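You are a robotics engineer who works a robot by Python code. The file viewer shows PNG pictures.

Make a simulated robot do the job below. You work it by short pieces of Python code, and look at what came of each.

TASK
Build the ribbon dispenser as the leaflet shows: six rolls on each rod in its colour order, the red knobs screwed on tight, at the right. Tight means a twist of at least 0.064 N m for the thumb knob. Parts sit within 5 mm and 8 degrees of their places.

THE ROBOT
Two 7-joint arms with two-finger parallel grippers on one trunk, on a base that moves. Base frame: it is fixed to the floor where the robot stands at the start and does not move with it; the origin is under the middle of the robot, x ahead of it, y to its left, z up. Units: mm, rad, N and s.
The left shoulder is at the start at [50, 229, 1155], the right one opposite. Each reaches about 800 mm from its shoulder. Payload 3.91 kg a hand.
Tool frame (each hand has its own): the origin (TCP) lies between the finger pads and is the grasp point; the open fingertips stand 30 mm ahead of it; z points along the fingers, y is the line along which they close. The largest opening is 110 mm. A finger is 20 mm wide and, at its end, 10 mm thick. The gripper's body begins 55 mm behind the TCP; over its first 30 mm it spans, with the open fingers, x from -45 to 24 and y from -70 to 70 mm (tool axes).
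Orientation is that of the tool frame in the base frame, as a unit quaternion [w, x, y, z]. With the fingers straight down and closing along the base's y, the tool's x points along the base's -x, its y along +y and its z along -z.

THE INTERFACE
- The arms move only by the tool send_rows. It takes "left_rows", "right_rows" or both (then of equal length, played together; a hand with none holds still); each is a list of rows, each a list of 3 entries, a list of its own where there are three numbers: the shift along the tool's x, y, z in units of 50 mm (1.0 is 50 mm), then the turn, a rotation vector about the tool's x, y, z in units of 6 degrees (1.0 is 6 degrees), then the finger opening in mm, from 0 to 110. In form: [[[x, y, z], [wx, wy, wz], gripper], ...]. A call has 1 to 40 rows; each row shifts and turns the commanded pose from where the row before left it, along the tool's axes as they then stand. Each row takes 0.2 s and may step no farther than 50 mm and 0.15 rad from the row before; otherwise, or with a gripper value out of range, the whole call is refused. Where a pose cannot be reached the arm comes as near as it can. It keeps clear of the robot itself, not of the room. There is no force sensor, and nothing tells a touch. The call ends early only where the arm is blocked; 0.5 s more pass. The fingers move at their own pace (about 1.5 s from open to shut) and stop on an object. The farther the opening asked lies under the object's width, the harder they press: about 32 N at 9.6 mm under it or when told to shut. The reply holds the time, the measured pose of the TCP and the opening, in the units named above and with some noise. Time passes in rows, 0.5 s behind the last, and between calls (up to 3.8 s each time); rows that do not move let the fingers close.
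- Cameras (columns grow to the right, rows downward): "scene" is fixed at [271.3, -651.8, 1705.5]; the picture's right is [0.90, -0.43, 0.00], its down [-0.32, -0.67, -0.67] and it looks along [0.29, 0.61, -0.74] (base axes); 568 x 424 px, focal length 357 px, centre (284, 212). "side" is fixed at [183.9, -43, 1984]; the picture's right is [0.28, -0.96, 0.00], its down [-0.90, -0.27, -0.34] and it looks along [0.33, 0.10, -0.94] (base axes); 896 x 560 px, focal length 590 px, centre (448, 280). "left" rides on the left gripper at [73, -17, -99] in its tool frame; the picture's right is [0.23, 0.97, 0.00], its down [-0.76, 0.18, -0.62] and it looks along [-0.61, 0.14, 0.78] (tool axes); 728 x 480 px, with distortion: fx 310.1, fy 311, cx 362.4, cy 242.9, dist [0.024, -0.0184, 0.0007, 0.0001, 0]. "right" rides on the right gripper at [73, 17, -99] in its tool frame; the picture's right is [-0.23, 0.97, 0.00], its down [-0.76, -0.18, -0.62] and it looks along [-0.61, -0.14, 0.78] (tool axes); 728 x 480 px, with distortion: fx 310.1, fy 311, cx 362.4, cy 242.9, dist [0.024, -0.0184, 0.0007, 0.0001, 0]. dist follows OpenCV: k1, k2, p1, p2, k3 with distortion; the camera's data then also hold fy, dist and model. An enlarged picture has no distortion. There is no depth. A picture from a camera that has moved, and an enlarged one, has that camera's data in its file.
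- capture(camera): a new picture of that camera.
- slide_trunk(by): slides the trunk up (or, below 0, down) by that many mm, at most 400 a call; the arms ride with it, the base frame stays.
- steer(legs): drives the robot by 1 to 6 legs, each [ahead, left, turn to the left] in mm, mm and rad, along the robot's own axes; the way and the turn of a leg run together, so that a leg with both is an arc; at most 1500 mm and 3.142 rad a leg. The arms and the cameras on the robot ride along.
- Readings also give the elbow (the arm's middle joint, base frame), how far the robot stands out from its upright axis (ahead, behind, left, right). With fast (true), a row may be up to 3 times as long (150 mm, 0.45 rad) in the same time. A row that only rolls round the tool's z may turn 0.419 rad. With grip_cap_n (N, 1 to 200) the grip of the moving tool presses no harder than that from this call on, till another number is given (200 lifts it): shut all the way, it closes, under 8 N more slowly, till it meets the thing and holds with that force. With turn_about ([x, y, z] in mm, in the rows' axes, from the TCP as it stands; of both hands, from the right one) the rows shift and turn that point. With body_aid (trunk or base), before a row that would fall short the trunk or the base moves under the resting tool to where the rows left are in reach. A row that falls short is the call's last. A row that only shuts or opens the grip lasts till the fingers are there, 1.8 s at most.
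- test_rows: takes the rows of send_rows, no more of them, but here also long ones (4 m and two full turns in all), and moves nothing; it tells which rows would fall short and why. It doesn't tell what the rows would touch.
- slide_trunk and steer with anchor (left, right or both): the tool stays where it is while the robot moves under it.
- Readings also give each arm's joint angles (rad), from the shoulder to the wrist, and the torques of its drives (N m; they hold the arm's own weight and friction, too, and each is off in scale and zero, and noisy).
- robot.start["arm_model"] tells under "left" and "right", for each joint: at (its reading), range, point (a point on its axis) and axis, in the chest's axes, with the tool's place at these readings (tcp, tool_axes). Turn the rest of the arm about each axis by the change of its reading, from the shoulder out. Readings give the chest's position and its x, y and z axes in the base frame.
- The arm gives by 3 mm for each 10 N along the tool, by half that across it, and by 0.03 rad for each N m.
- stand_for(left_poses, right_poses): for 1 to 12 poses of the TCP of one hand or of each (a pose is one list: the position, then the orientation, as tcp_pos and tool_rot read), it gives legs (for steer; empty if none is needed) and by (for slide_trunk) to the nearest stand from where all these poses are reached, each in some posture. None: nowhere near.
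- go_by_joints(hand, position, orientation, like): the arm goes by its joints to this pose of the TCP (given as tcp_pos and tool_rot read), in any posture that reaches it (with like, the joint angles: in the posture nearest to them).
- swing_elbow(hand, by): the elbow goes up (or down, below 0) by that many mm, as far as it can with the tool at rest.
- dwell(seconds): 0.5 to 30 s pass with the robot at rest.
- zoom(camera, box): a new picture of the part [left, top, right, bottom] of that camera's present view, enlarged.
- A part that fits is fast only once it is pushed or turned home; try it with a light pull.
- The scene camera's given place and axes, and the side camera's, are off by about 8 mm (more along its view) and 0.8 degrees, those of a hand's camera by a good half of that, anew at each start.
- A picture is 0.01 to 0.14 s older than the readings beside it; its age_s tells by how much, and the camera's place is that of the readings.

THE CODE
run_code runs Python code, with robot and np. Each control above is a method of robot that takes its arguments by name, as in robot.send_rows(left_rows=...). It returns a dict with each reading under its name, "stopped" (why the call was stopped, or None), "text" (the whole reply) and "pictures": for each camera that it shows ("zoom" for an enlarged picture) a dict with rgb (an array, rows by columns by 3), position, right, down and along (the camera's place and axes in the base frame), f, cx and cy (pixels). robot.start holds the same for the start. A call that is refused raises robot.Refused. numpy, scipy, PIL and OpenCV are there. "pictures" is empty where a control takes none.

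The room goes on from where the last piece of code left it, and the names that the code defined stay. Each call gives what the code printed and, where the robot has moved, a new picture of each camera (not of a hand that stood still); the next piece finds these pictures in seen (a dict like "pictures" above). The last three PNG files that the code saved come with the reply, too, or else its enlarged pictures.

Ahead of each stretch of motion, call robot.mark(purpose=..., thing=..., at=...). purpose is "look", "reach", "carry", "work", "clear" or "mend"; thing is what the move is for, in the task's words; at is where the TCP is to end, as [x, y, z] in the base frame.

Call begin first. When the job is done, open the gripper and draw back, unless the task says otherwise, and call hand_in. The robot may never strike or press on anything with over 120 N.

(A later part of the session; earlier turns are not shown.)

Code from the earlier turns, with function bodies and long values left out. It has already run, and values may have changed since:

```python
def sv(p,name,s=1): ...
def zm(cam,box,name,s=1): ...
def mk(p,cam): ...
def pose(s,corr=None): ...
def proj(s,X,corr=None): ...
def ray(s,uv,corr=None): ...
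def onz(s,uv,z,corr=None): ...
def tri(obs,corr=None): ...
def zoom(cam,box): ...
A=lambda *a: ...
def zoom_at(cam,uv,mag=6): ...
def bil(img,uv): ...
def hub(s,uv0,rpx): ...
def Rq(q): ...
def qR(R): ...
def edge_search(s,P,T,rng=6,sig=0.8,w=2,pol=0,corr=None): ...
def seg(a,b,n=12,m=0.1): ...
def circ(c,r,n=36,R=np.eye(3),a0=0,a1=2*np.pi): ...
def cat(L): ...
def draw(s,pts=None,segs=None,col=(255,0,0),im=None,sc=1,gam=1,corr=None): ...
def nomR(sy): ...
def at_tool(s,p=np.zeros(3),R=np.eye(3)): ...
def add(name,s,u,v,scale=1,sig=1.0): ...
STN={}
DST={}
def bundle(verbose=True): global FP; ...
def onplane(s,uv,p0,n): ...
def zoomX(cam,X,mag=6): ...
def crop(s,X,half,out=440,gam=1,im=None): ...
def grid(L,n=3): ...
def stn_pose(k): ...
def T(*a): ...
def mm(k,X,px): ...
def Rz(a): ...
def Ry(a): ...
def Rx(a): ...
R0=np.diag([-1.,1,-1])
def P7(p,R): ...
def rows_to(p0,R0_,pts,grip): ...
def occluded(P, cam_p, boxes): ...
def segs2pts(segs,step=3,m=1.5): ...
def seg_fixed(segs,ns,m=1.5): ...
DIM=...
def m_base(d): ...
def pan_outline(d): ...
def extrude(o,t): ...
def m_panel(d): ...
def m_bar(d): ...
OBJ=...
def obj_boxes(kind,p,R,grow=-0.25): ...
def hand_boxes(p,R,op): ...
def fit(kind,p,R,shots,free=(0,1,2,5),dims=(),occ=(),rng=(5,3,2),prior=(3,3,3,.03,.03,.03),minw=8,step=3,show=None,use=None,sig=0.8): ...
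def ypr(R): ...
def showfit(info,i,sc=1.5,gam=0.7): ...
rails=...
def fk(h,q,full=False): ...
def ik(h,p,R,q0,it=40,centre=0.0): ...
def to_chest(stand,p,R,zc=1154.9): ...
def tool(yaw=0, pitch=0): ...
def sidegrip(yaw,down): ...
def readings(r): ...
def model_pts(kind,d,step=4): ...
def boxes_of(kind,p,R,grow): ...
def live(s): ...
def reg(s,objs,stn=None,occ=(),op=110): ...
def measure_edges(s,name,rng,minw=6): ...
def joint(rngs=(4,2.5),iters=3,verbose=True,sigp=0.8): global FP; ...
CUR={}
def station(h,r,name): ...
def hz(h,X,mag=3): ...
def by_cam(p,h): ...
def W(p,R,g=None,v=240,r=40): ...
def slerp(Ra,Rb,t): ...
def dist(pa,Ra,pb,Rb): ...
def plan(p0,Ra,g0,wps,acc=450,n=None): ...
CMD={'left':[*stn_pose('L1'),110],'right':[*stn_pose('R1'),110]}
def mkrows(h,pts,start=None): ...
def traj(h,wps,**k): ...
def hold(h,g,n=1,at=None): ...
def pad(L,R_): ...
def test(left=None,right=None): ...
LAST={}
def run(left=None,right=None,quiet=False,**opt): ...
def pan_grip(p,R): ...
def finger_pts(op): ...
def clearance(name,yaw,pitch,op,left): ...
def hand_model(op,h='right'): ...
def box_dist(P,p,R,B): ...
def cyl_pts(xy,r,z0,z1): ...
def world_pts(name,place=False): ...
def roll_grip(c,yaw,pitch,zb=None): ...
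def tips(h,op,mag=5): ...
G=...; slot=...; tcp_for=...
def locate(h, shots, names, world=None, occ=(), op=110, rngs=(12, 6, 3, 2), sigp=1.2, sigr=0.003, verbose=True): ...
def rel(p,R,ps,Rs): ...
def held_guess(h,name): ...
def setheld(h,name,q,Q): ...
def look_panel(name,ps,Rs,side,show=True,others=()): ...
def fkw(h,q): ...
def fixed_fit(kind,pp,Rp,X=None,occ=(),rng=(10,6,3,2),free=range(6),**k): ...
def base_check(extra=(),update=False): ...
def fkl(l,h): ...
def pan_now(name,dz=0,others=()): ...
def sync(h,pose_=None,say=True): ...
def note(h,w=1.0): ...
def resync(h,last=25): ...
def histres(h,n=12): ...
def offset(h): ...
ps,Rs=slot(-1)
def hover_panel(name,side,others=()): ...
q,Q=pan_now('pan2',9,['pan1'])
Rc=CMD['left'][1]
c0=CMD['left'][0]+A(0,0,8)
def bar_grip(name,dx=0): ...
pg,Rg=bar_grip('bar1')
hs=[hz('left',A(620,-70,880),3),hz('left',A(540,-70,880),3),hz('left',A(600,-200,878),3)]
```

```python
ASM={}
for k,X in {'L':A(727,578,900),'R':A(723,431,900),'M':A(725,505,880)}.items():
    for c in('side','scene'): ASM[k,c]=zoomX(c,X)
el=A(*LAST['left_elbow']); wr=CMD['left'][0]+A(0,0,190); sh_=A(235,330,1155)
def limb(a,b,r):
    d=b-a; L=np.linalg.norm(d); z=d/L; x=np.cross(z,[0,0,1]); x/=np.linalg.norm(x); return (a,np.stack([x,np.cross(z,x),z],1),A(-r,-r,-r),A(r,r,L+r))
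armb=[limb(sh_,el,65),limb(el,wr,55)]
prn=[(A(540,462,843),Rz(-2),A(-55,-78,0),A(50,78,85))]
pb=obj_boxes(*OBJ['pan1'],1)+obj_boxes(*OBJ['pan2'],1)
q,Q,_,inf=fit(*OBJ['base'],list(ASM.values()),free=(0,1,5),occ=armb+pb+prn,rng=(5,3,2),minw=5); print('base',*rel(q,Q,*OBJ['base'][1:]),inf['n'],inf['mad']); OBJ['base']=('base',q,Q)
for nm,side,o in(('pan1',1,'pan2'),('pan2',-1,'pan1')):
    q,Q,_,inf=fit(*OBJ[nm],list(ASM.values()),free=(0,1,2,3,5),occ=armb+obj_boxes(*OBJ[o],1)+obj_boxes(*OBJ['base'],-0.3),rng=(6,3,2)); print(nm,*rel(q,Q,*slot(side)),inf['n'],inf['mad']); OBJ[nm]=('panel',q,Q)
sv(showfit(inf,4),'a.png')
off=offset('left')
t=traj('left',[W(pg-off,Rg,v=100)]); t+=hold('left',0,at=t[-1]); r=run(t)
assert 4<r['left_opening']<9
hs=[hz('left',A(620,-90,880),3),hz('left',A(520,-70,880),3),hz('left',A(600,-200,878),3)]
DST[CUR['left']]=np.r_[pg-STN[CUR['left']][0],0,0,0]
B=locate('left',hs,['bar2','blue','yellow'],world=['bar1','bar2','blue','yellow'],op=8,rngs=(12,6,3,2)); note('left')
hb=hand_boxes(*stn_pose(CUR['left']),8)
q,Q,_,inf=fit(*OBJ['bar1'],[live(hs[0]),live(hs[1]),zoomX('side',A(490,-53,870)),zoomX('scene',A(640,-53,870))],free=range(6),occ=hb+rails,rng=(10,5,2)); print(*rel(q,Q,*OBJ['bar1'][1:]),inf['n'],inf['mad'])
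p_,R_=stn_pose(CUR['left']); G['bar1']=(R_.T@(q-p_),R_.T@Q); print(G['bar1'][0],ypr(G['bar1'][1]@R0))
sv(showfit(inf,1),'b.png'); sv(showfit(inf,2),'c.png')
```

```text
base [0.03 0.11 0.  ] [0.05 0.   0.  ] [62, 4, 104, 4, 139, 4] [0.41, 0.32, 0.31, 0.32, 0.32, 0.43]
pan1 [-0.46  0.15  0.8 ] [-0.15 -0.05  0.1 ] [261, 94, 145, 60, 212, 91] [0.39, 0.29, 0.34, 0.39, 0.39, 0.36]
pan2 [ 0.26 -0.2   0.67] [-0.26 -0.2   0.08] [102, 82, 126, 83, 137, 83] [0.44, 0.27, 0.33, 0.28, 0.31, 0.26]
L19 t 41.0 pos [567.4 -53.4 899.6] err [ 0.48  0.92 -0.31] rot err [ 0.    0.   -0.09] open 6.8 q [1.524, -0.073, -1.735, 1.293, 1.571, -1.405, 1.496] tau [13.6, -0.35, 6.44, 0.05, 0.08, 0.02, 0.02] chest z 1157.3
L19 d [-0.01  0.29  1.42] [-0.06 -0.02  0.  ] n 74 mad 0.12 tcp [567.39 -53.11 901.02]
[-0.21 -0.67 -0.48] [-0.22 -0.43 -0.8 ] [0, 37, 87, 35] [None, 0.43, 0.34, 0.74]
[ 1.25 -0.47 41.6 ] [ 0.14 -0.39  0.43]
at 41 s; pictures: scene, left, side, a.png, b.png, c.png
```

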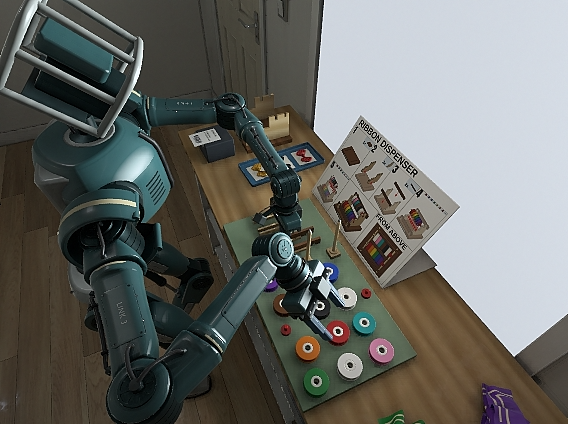

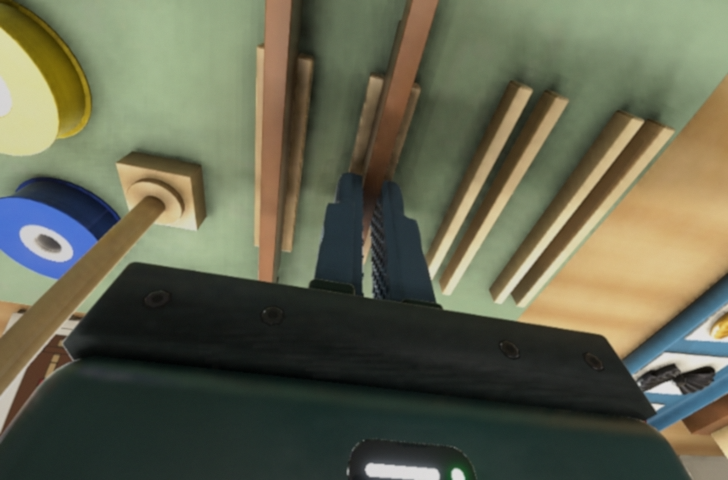

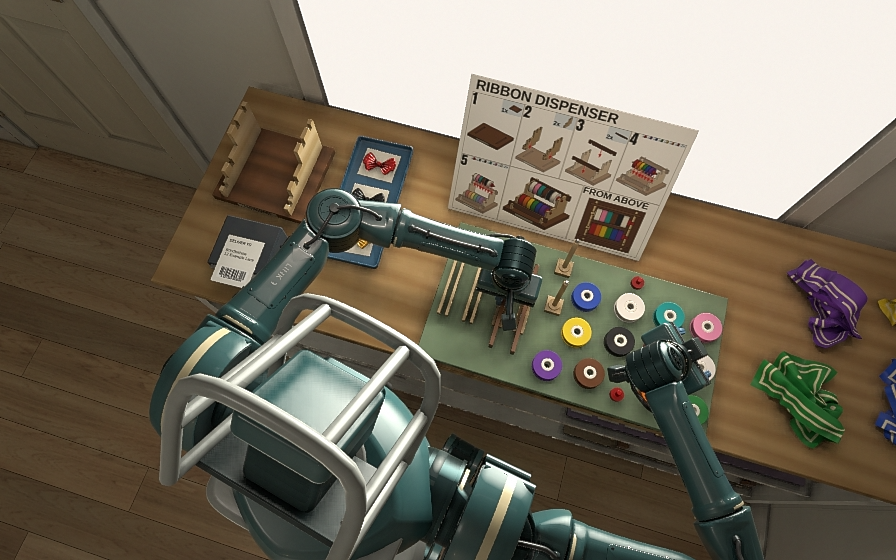

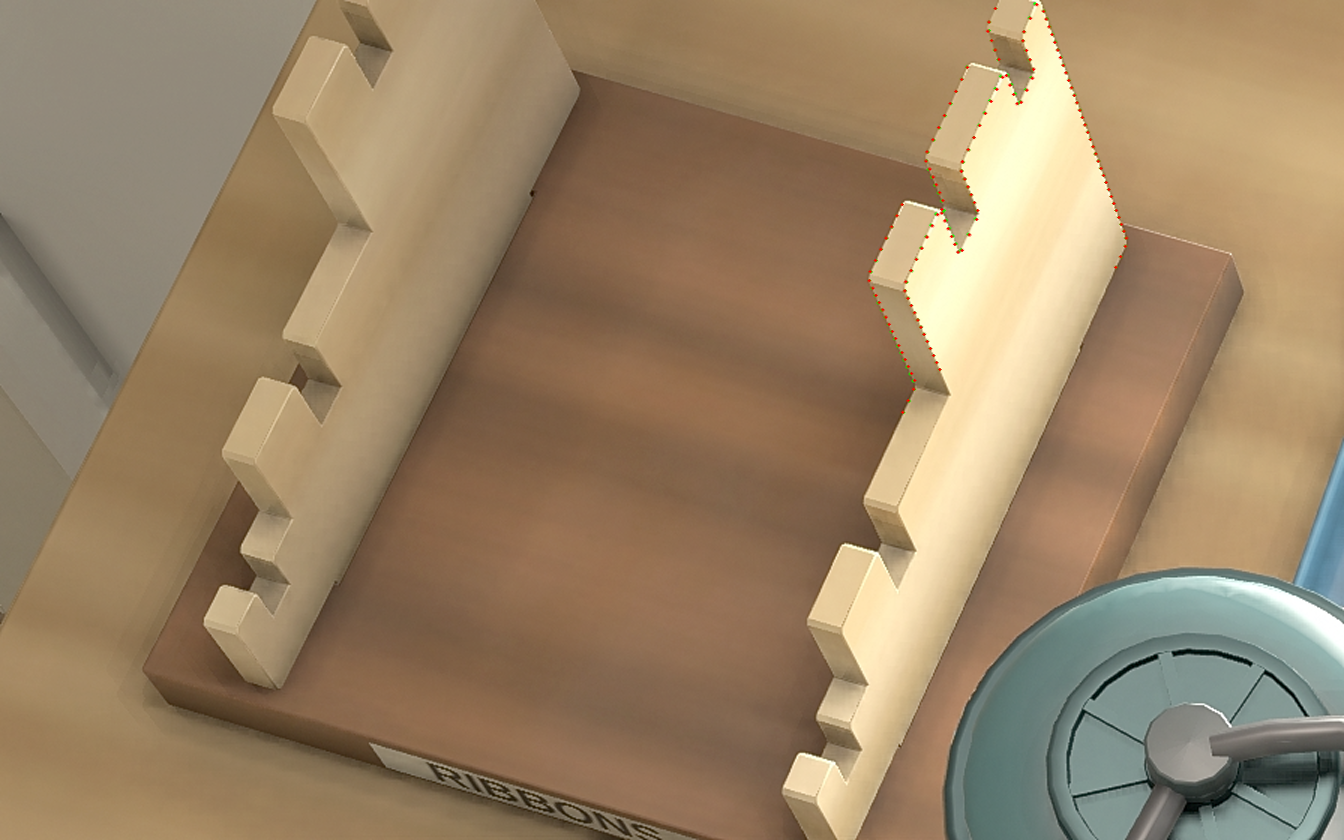

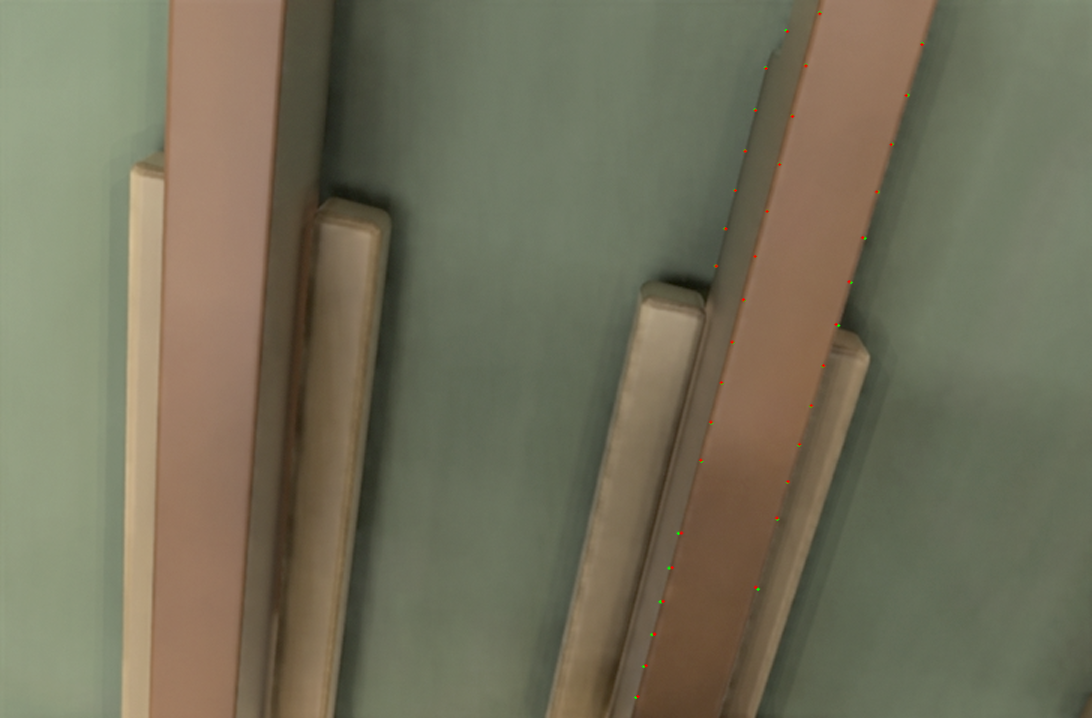

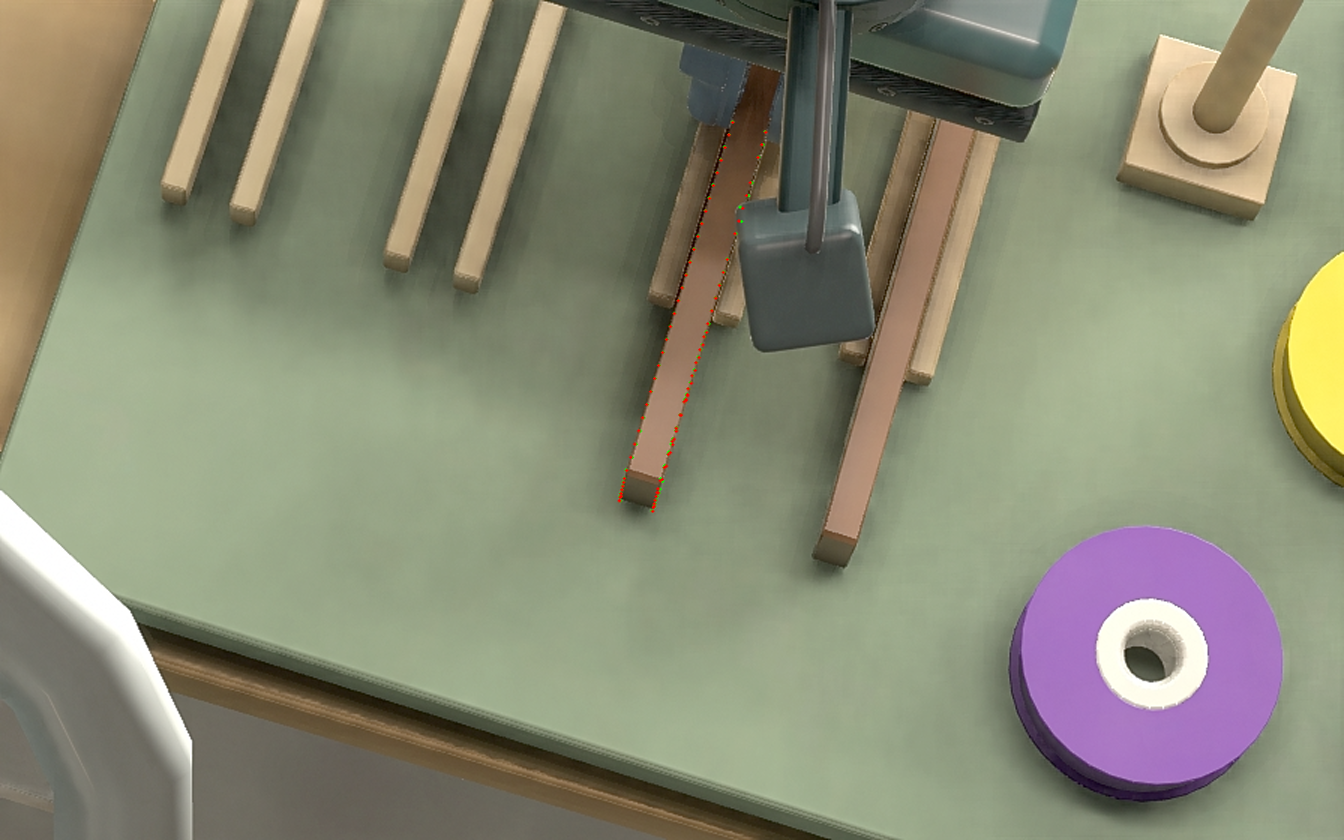

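```python
G['bar1']=(A(1.1,0,41.2),R0.T@np.eye(3))
def notch(which):
    d=DIM['panel']; u,w={'rear':(d['n4'],d['d4']),'front':(d['n1'],d['d1']),'rodF':(d['n2'],d['d2']),'rodR':(d['n3'],d['d3'])}[which]
    return [OBJ[n][1]+OBJ[n][2]@A(u-d['L']/2,0,w) for n in('pan1','pan2')]
def bar_place(which):
    a,b=notch(which); e=b-a; return (a+b)/2-A(0,0,DIM['bar']['nd']),Rz(np.degrees(np.arctan2(e[1],e[0])))
print(notch('rear'),notch('front'))
ps,Rs=bar_place('rear'); resync('left'); pt,Rt=tcp_for('bar1',ps,Rs); c0=CMD['left'][0]; Rc=CMD['left'][1]; print(ps,ypr(Rs),pt)
robot.mark(purpose='carry',thing='cross bar',at=pt.round(1).tolist())
t=traj('left',[W(c0+A(0,0,55),Rc,r=30,v=180),W(A(610,60,995),slerp(Rc,Rt,0.12),r=60),W(A(745,350,1040),slerp(Rc,Rt,0.85),r=90),W(pt+A(0,0,58),Rt,r=28),W(pt+A(0,0,26),Rt,v=100)])
print(test(t)); r=run(t)
def frame_boxes(g=0.5): return obj_boxes(*OBJ['pan1'],g)+obj_boxes(*OBJ['pan2'],g)
def hover_bar(name,dz=0,rng=(14,8,4,2),hand=True,others=()):
    pp,Rp=CMD['left'][0]+CMD['left'][1]@G[name][0]+A(0,0,dz),CMD['left'][1]@G[name][1]
    hb=hand_boxes(*CMD['left'][:2],8); fb_=frame_boxes(0.2)
    fx=[zoomX('side',pp+A(0,-50,10)),zoomX('side',pp+A(0,50,10)),zoomX('scene',pp+A(0,0,10))]
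    q,Q,_,inf=fit('bar',pp,Rp,fx,free=range(6),occ=hb+fb_+prn,rng=rng,prior=(3,3,3,.02,.02,.02)); print('fixed (base axes)',q-ps,ypr(Rs.T@Q),inf['n'],inf['mad'])
    sv(showfit(inf,0),'a.png'); sv(showfit(inf,2,2.2),'b.png')
    for nm,o in(('pan1','pan2'),('pan2','pan1')):
        q_,Q_,_,i_=fit(*OBJ[nm],fx,free=(0,1,3,5),occ=hb+obj_boxes('bar',q,Q,1)+obj_boxes(*OBJ[o],1)+obj_boxes(*OBJ['base'],-0.3)+[b for o_ in others for b in obj_boxes(*OBJ[o_],1)],rng=(5,3,2)); print(nm,'moved',*rel(q_,Q_,*OBJ[nm][1:]),i_['n'],i_['mad'])
    return q,Q,fx
q,Q,fx=hover_bar('bar1')
```

```text
[array([800.96, 576.51, 947.43]), array([797.17, 428.59, 947.5 ])] [array([653.83, 581.27, 877.77]), array([650.23, 433.61, 877.44])]
[799.07 502.55 939.44] [-91.47   0.     0.  ] [799.04 501.45 980.64]
every row is in reach
L20 t 45.1 pos [ 799.6  503.8 1006.6] err [ 0.56  2.35 -0.04] rot err [0.   0.16 0.17] open 6.8 q [1.665, 0.771, -1.611, 0.653, 1.59, -1.642, -1.559] tau [15.0, -0.24, 3.96, 0.19, 0.06, 0.03, 0.03] chest z 1155.8
fixed (base axes) [-0.41 -1.01 27.01] [0.3  0.45 0.37] [98, 100, 121] [0.23, 0.23, 0.12]
pan1 moved [ 0.15  0.04 -0.  ] [-0.04 -0.01 -0.22] [128, 111, 182] [0.48, 0.45, 0.32]
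pan2 moved [-0.09 -0.03  0.  ] [-0.01 -0.   -0.02] [125, 94, 198] [0.31, 0.34, 0.3]
at 45 s; pictures: scene, left, side, a.png, b.png
```

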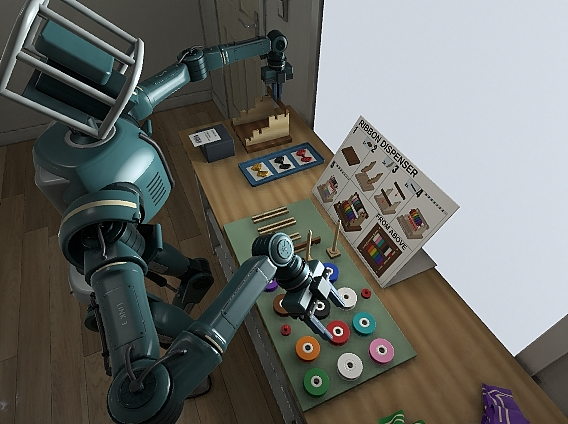

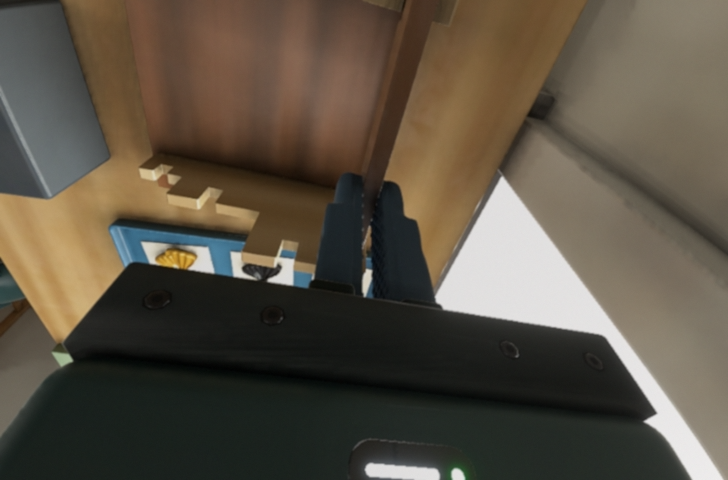

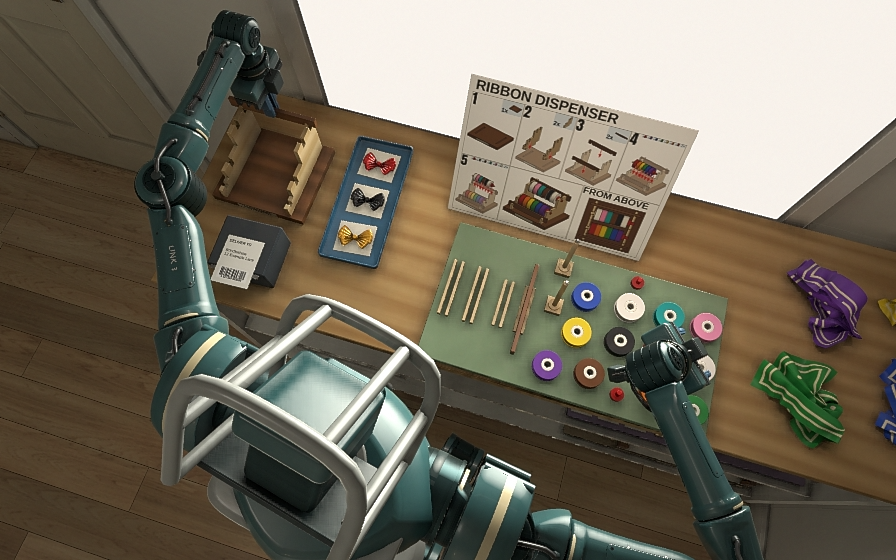

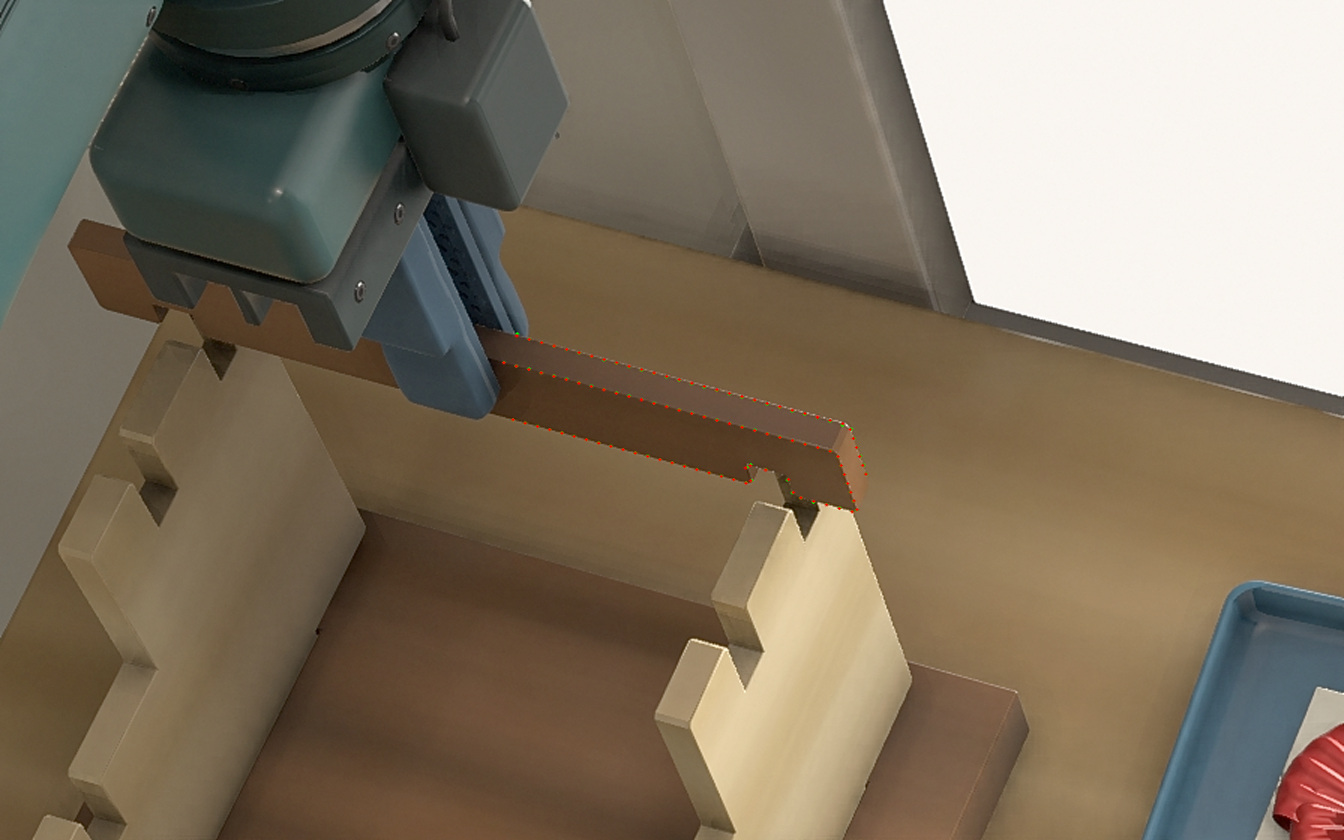

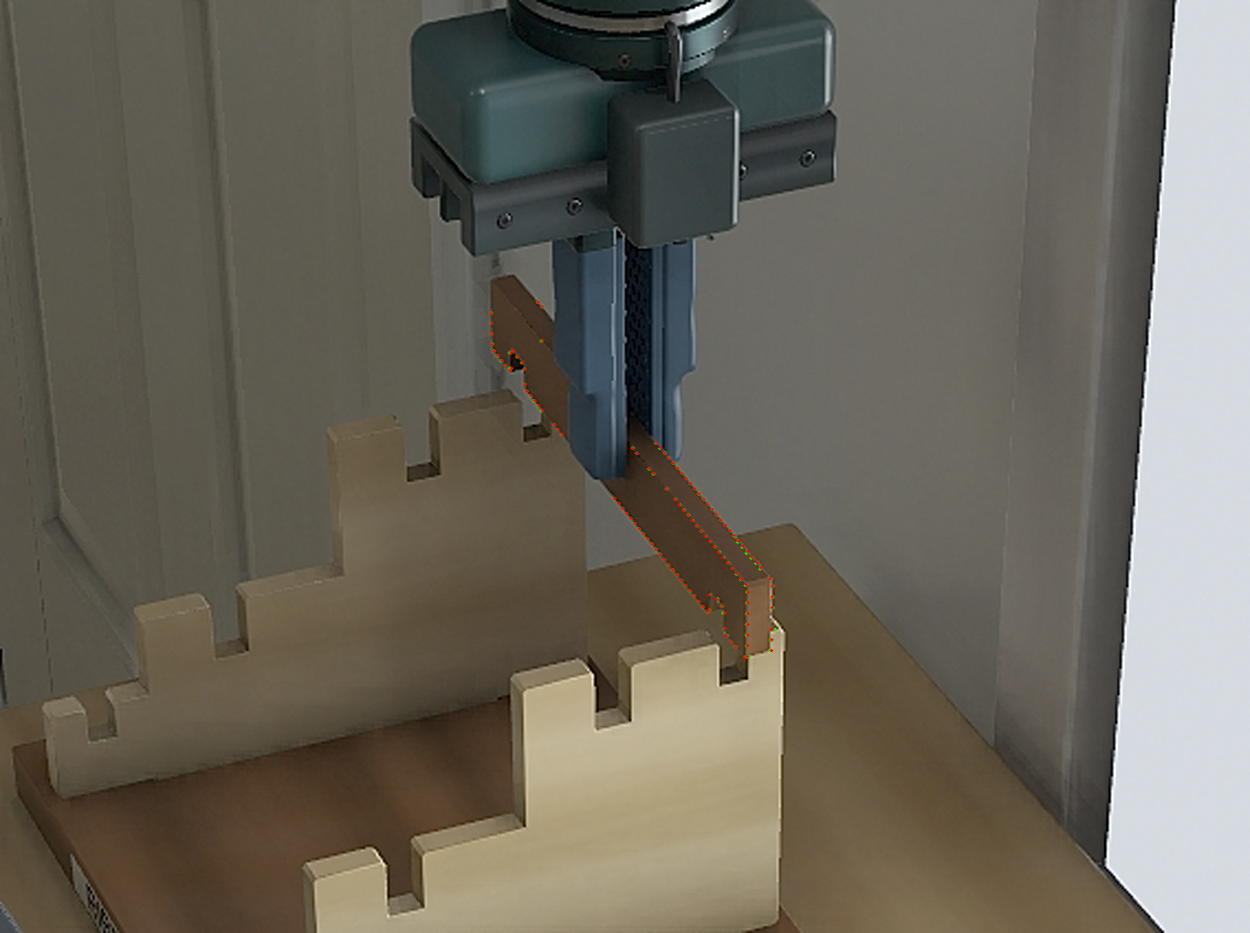

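```python
def nudge(h,q,Q,ps,Rs,dz,keep_tilt=False):
    # command that moves the held thing from (q,Q) to the place raised by dz
    S=Rs@Q.T; c,Rc=CMD[h][:2]; return ps+A(0,0,dz)+S@(c-q),S@Rc
p1,R1=nudge('left',q,Q,ps,Rs,0); R1=slerp(CMD['left'][1],R1,0.8); print(p1-CMD['left'][0])
p1=CMD['left'][0]+(ps-q)
r=run([(p1+A(0,0,z),R1,0) for z in(25,21,16,12.5,10.5)])
q,Q,fx=hover_bar('bar1',rng=(8,4,2))
```

```text
[  0.67   1.32 -27.01]
L21 t 46.4 pos [800.2 504.  989.1] err [ 0.76  1.54 -1.03] rot err [-0.13  0.03 -0.08] open 6.8 q [1.628, 0.768, -1.6, 0.637, 1.593, -1.614, -1.58] tau [14.74, -0.79, 4.37, -0.17, 0.07, 0.05, -0.03] chest z 1155.8
fixed (base axes) [-0.05 -1.34 10.89] [-0.27 -0.08  0.2 ] [96, 97, 107] [0.2, 0.24, 0.26]
pan1 moved [ 0.03  0.06 -0.  ] [0.03 0.   0.01] [126, 105, 180] [0.36, 0.33, 0.29]
pan2 moved [-0.28  0.08  0.  ] [-0.09  0.    0.08] [124, 100, 221] [0.27, 0.2, 0.3]
at 46 s; pictures: scene, left, side, a.png, b.png
```

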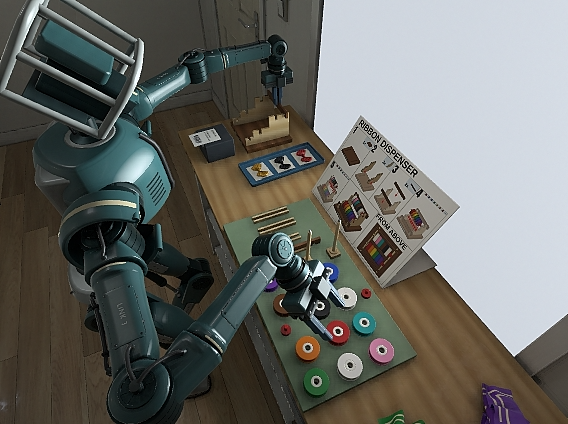

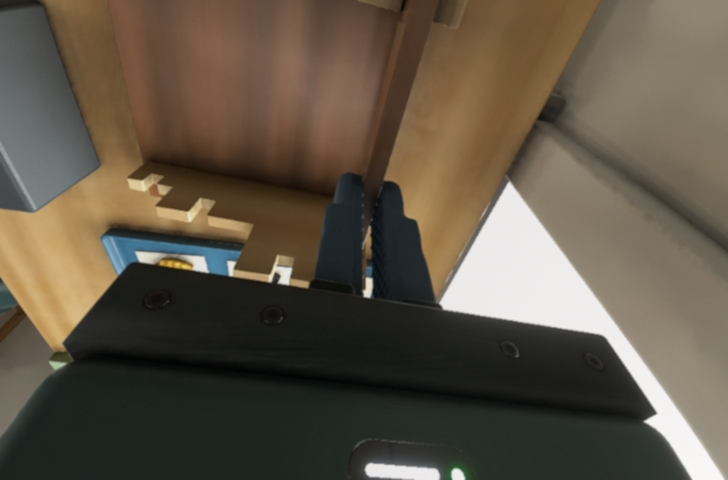

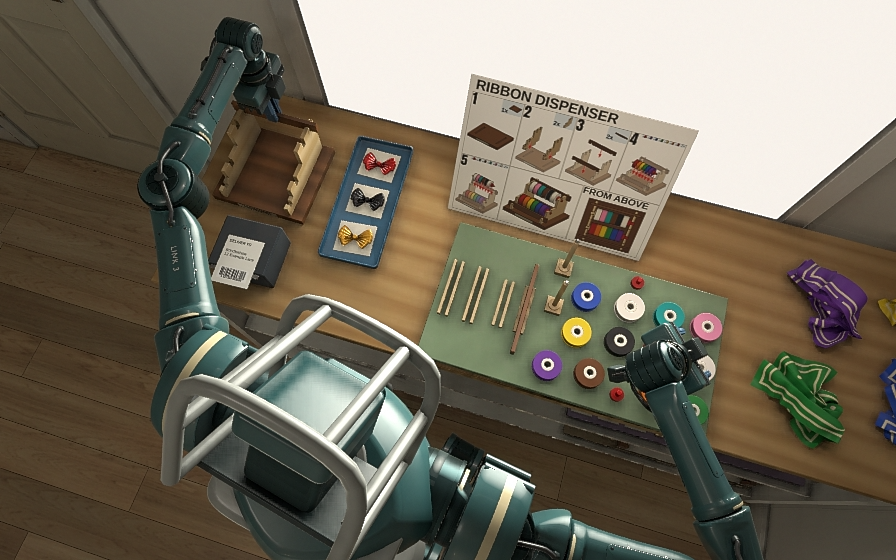

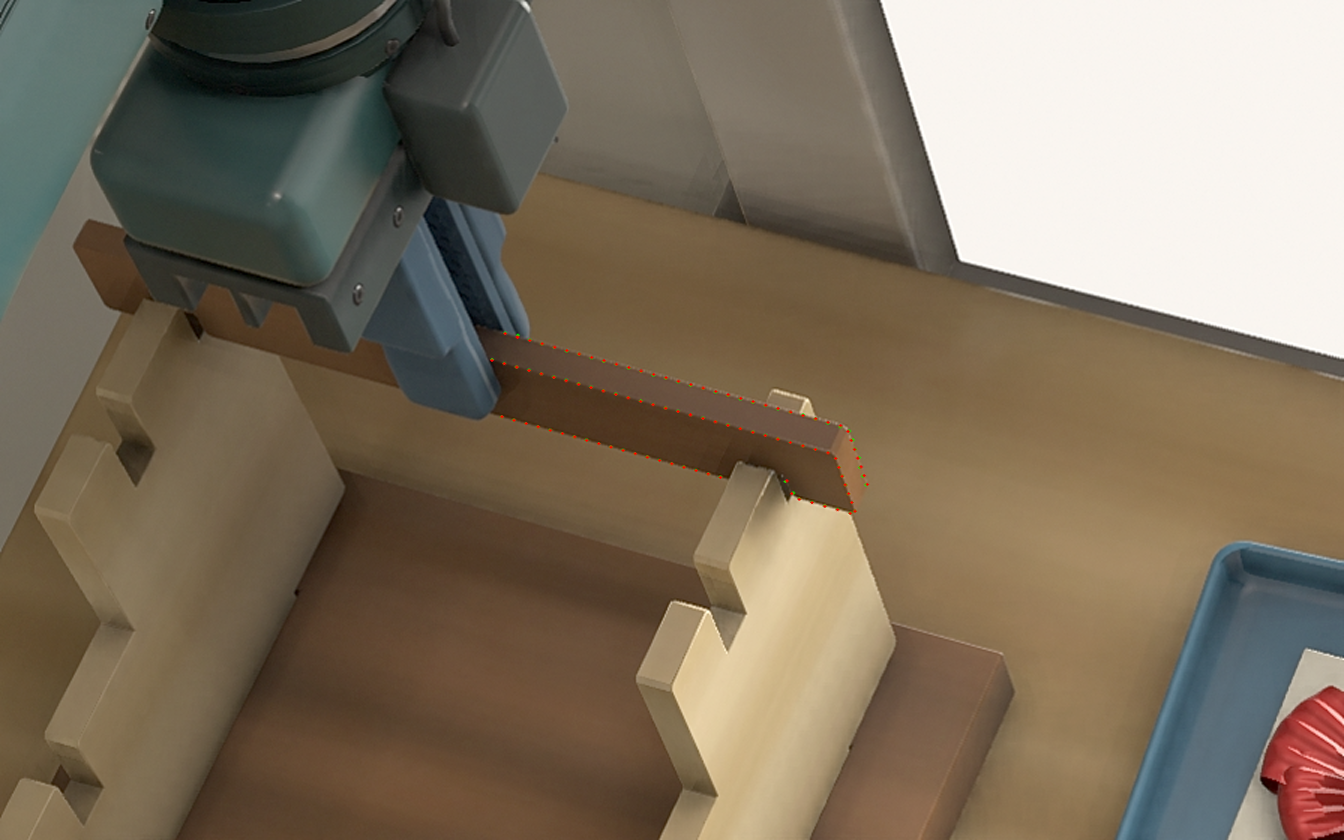

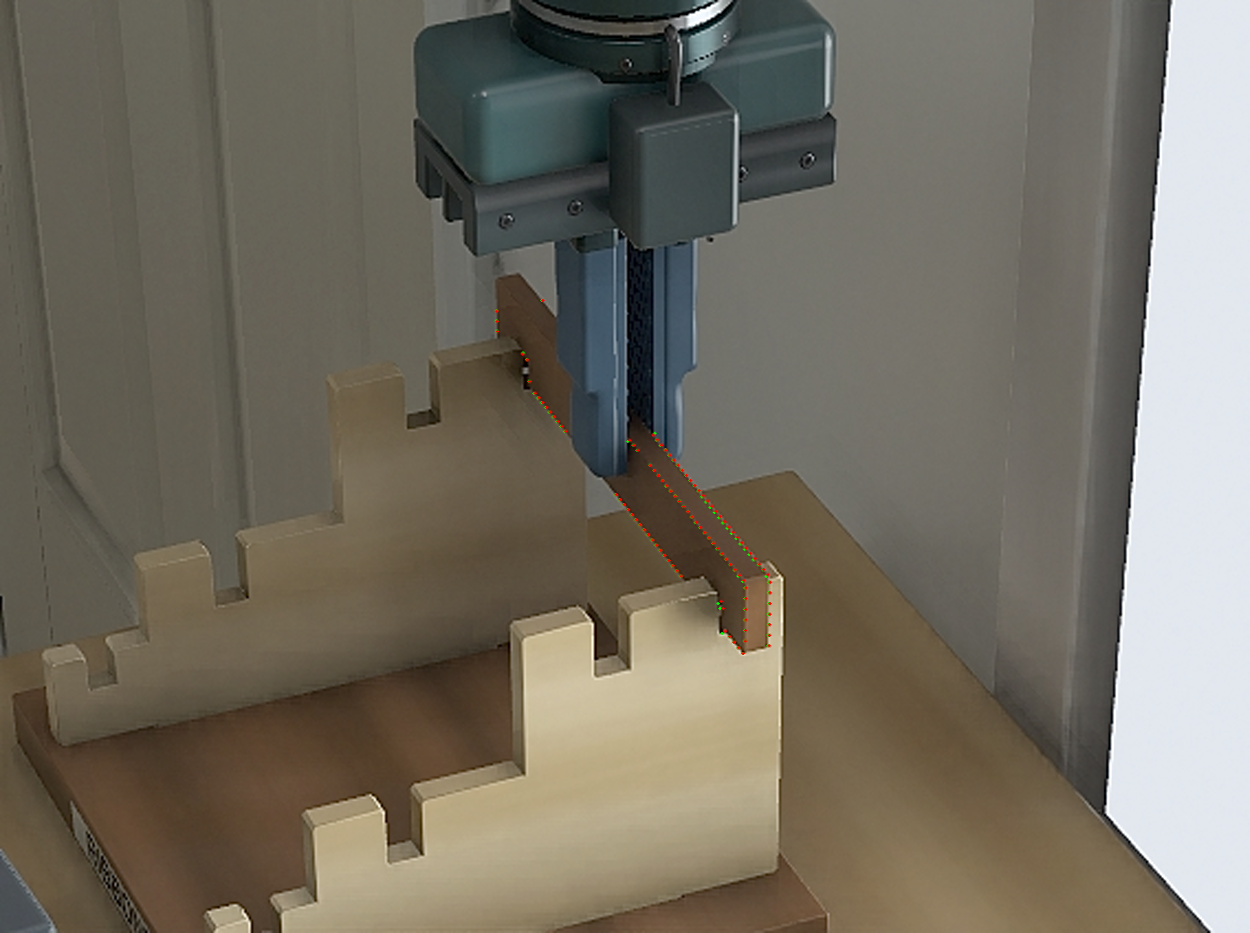

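```python
c0=CMD['left'][0].copy(); R1=Rz(0.15)@CMD['left'][1]
r=run([(c0+A(0,y,z),R1,0) for y,z in[(1.0,-0.3),(1.4,-1.5),(1.5,-3.2),(1.6,-5),(1.7,-6.8)]])
q,Q,fx=hover_bar('bar1',rng=(8,4,2))
```

```text
L22 t 47.6 pos [799.4 506.1 982.5] err [-0.04  1.94 -0.83] rot err [-0.13  0.03 -0.23] open 6.8 q [1.614, 0.77, -1.597, 0.635, 1.592, -1.604, -1.583] tau [14.61, -0.93, 4.22, 0.15, 0.07, 0.15, -0.06] chest z 1155.8
fixed (base axes) [0.19 0.02 4.3 ] [-0.4  -0.37  0.18] [95, 95, 104] [0.2, 0.19, 0.27]
pan1 moved [-0.01  0.06 -0.  ] [0.05 0.   0.06] [122, 107, 186] [0.33, 0.39, 0.31]
pan2 moved [-0.39  0.09  0.  ] [0.02 0.   0.04] [130, 107, 230] [0.29, 0.23, 0.31]
at 48 s; pictures: scene, left, side, a.png, b.png
```

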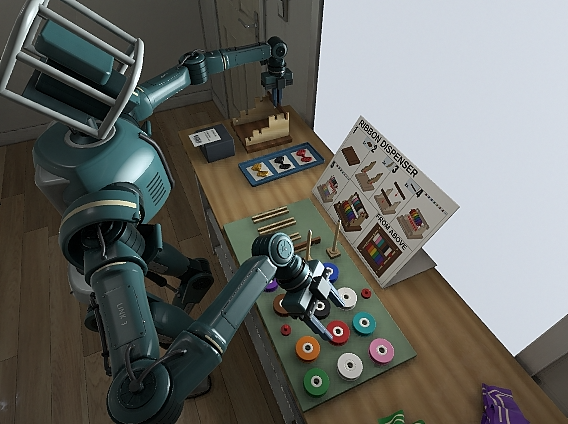

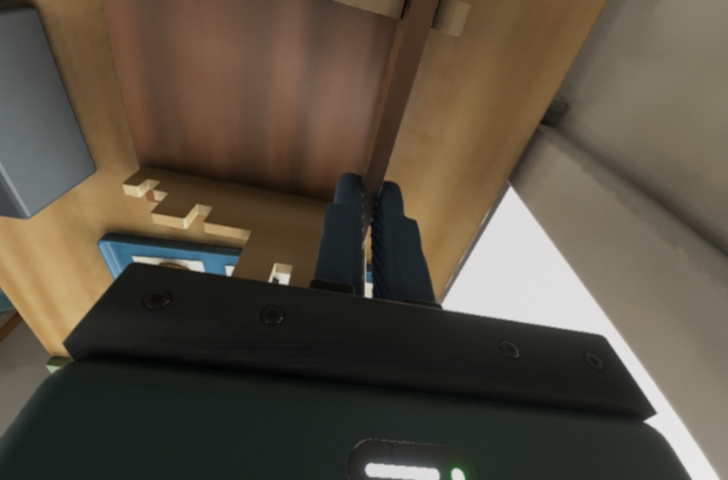

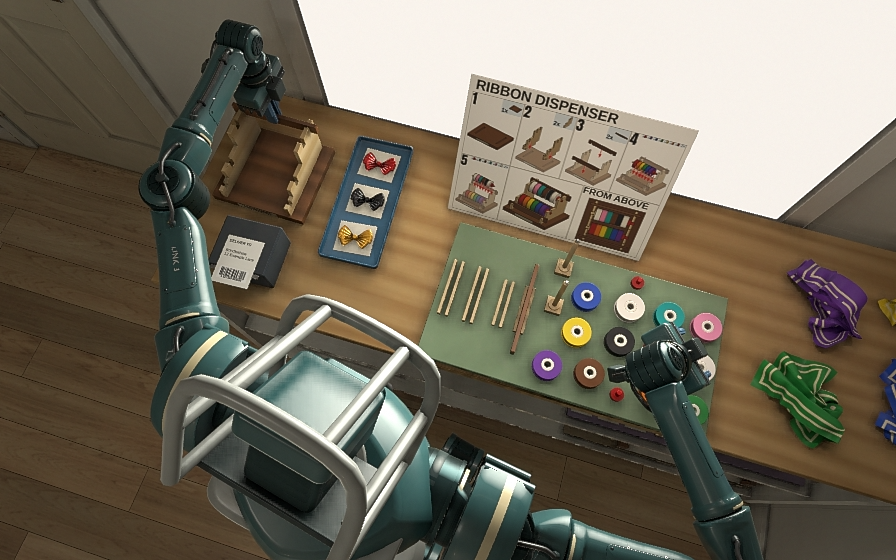

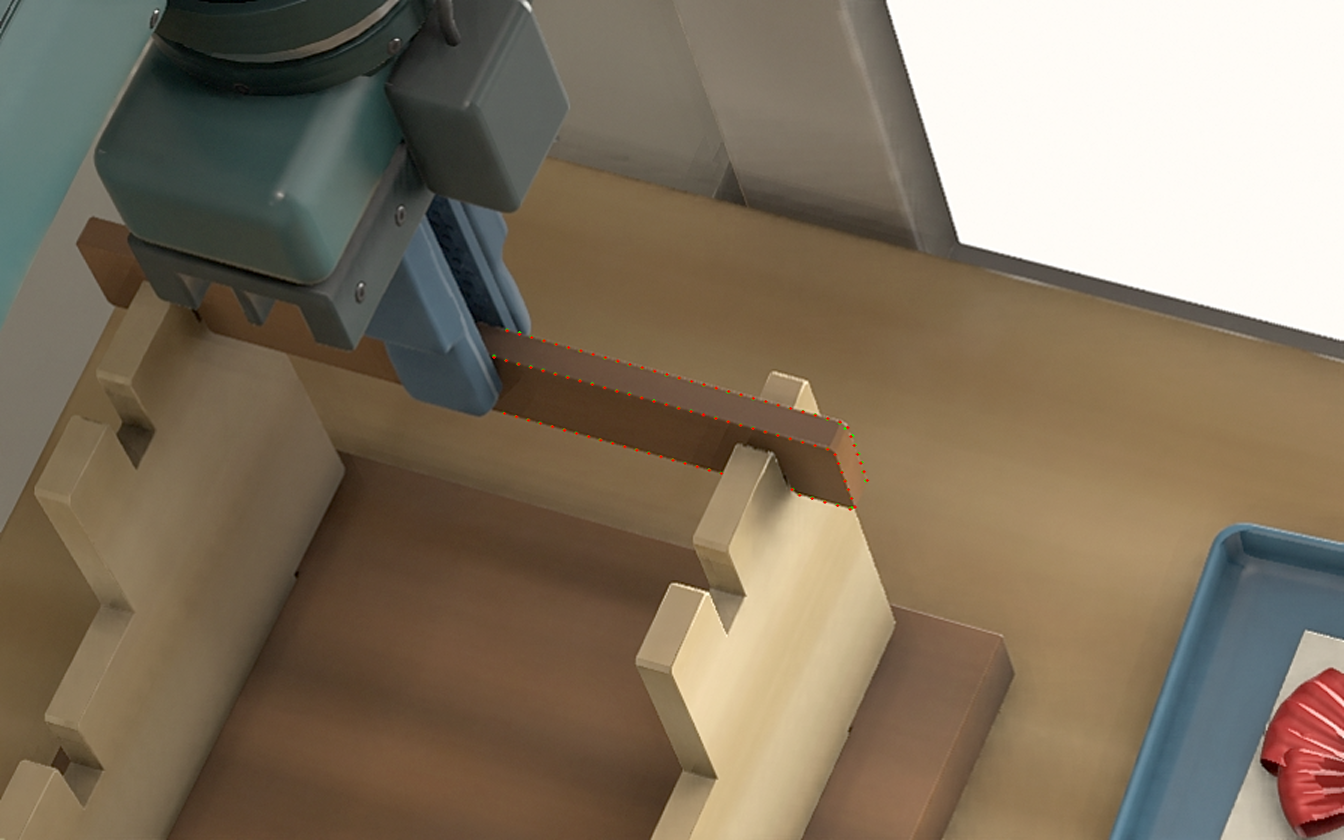

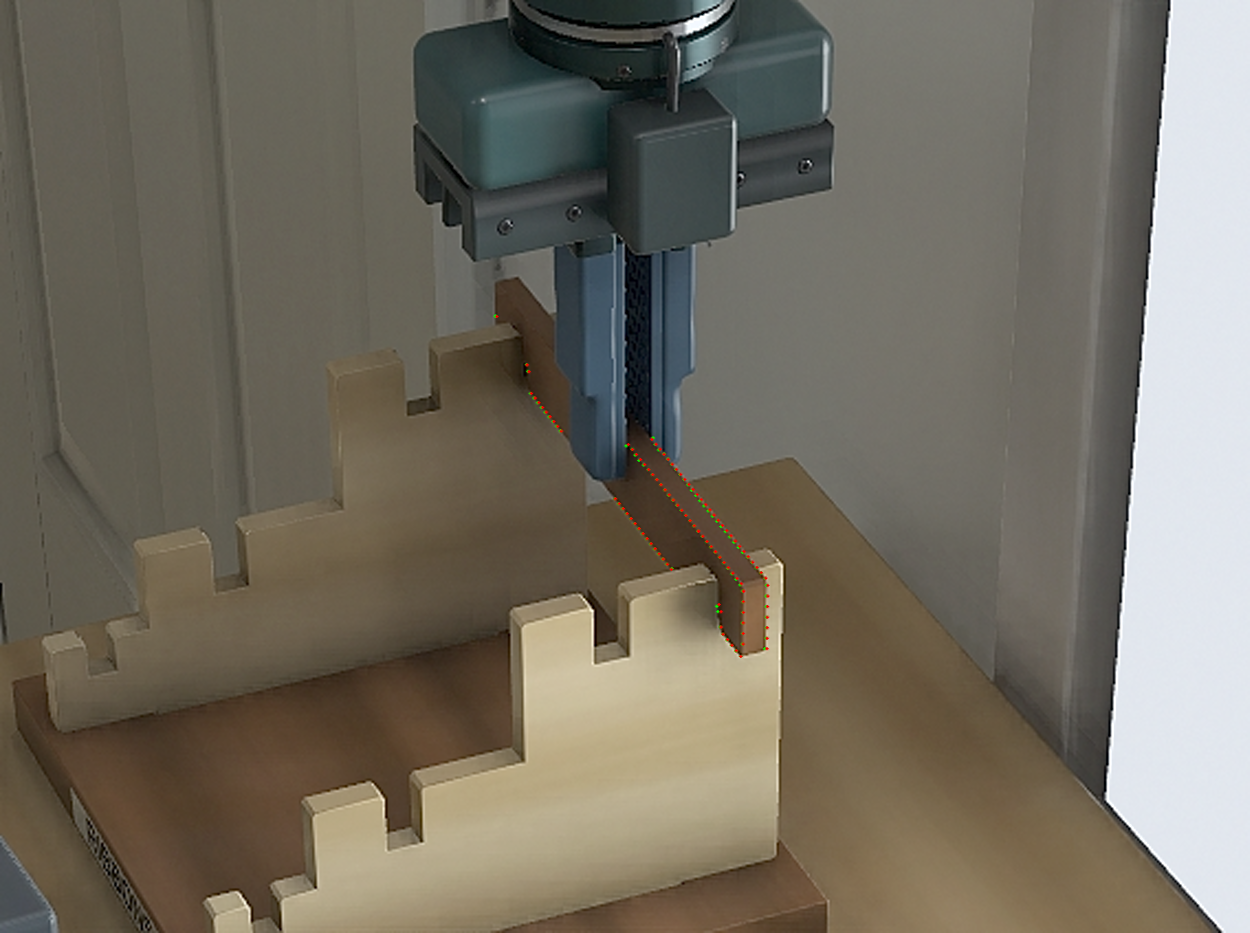

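```python
c0=CMD['left'][0].copy()
robot.mark(purpose='work',thing='cross bar',at=(c0-A(0,0,4.3)).round(1).tolist())
r=run([(c0+A(0,0,-z),R1,0) for z in(2,5,8,10.5,11.5)])
q,Q,fx=hover_bar('bar1',dz=7,rng=(8,4,2))
```

```text
L23 t 49.1 pos [801.3 504.3 979.9] err [1.86 0.14 8.07] rot err [ 0.35 -0.63 -0.23] open 6.8 q [1.604, 0.771, -1.592, 0.648, 1.585, -1.588, -1.574] tau [6.45, -0.1, 1.21, 0.74, 0.46, -0.09, 0.04] chest z 1154.8
fixed (base axes) [ 2.05  8.06 -1.07] [1.32 2.99 0.59] [68, 70, 74] [0.1, 0.1, 0.25]
pan1 moved [ 0.47  0.02 -0.  ] [0.06 0.02 0.49] [109, 100, 161] [0.31, 0.3, 0.36]
pan2 moved [-0.17  0.18  0.  ] [-0.06  0.02  0.6 ] [134, 115, 240] [0.27, 0.22, 0.33]
at 49 s; pictures: scene, left, side, a.png, b.png
```

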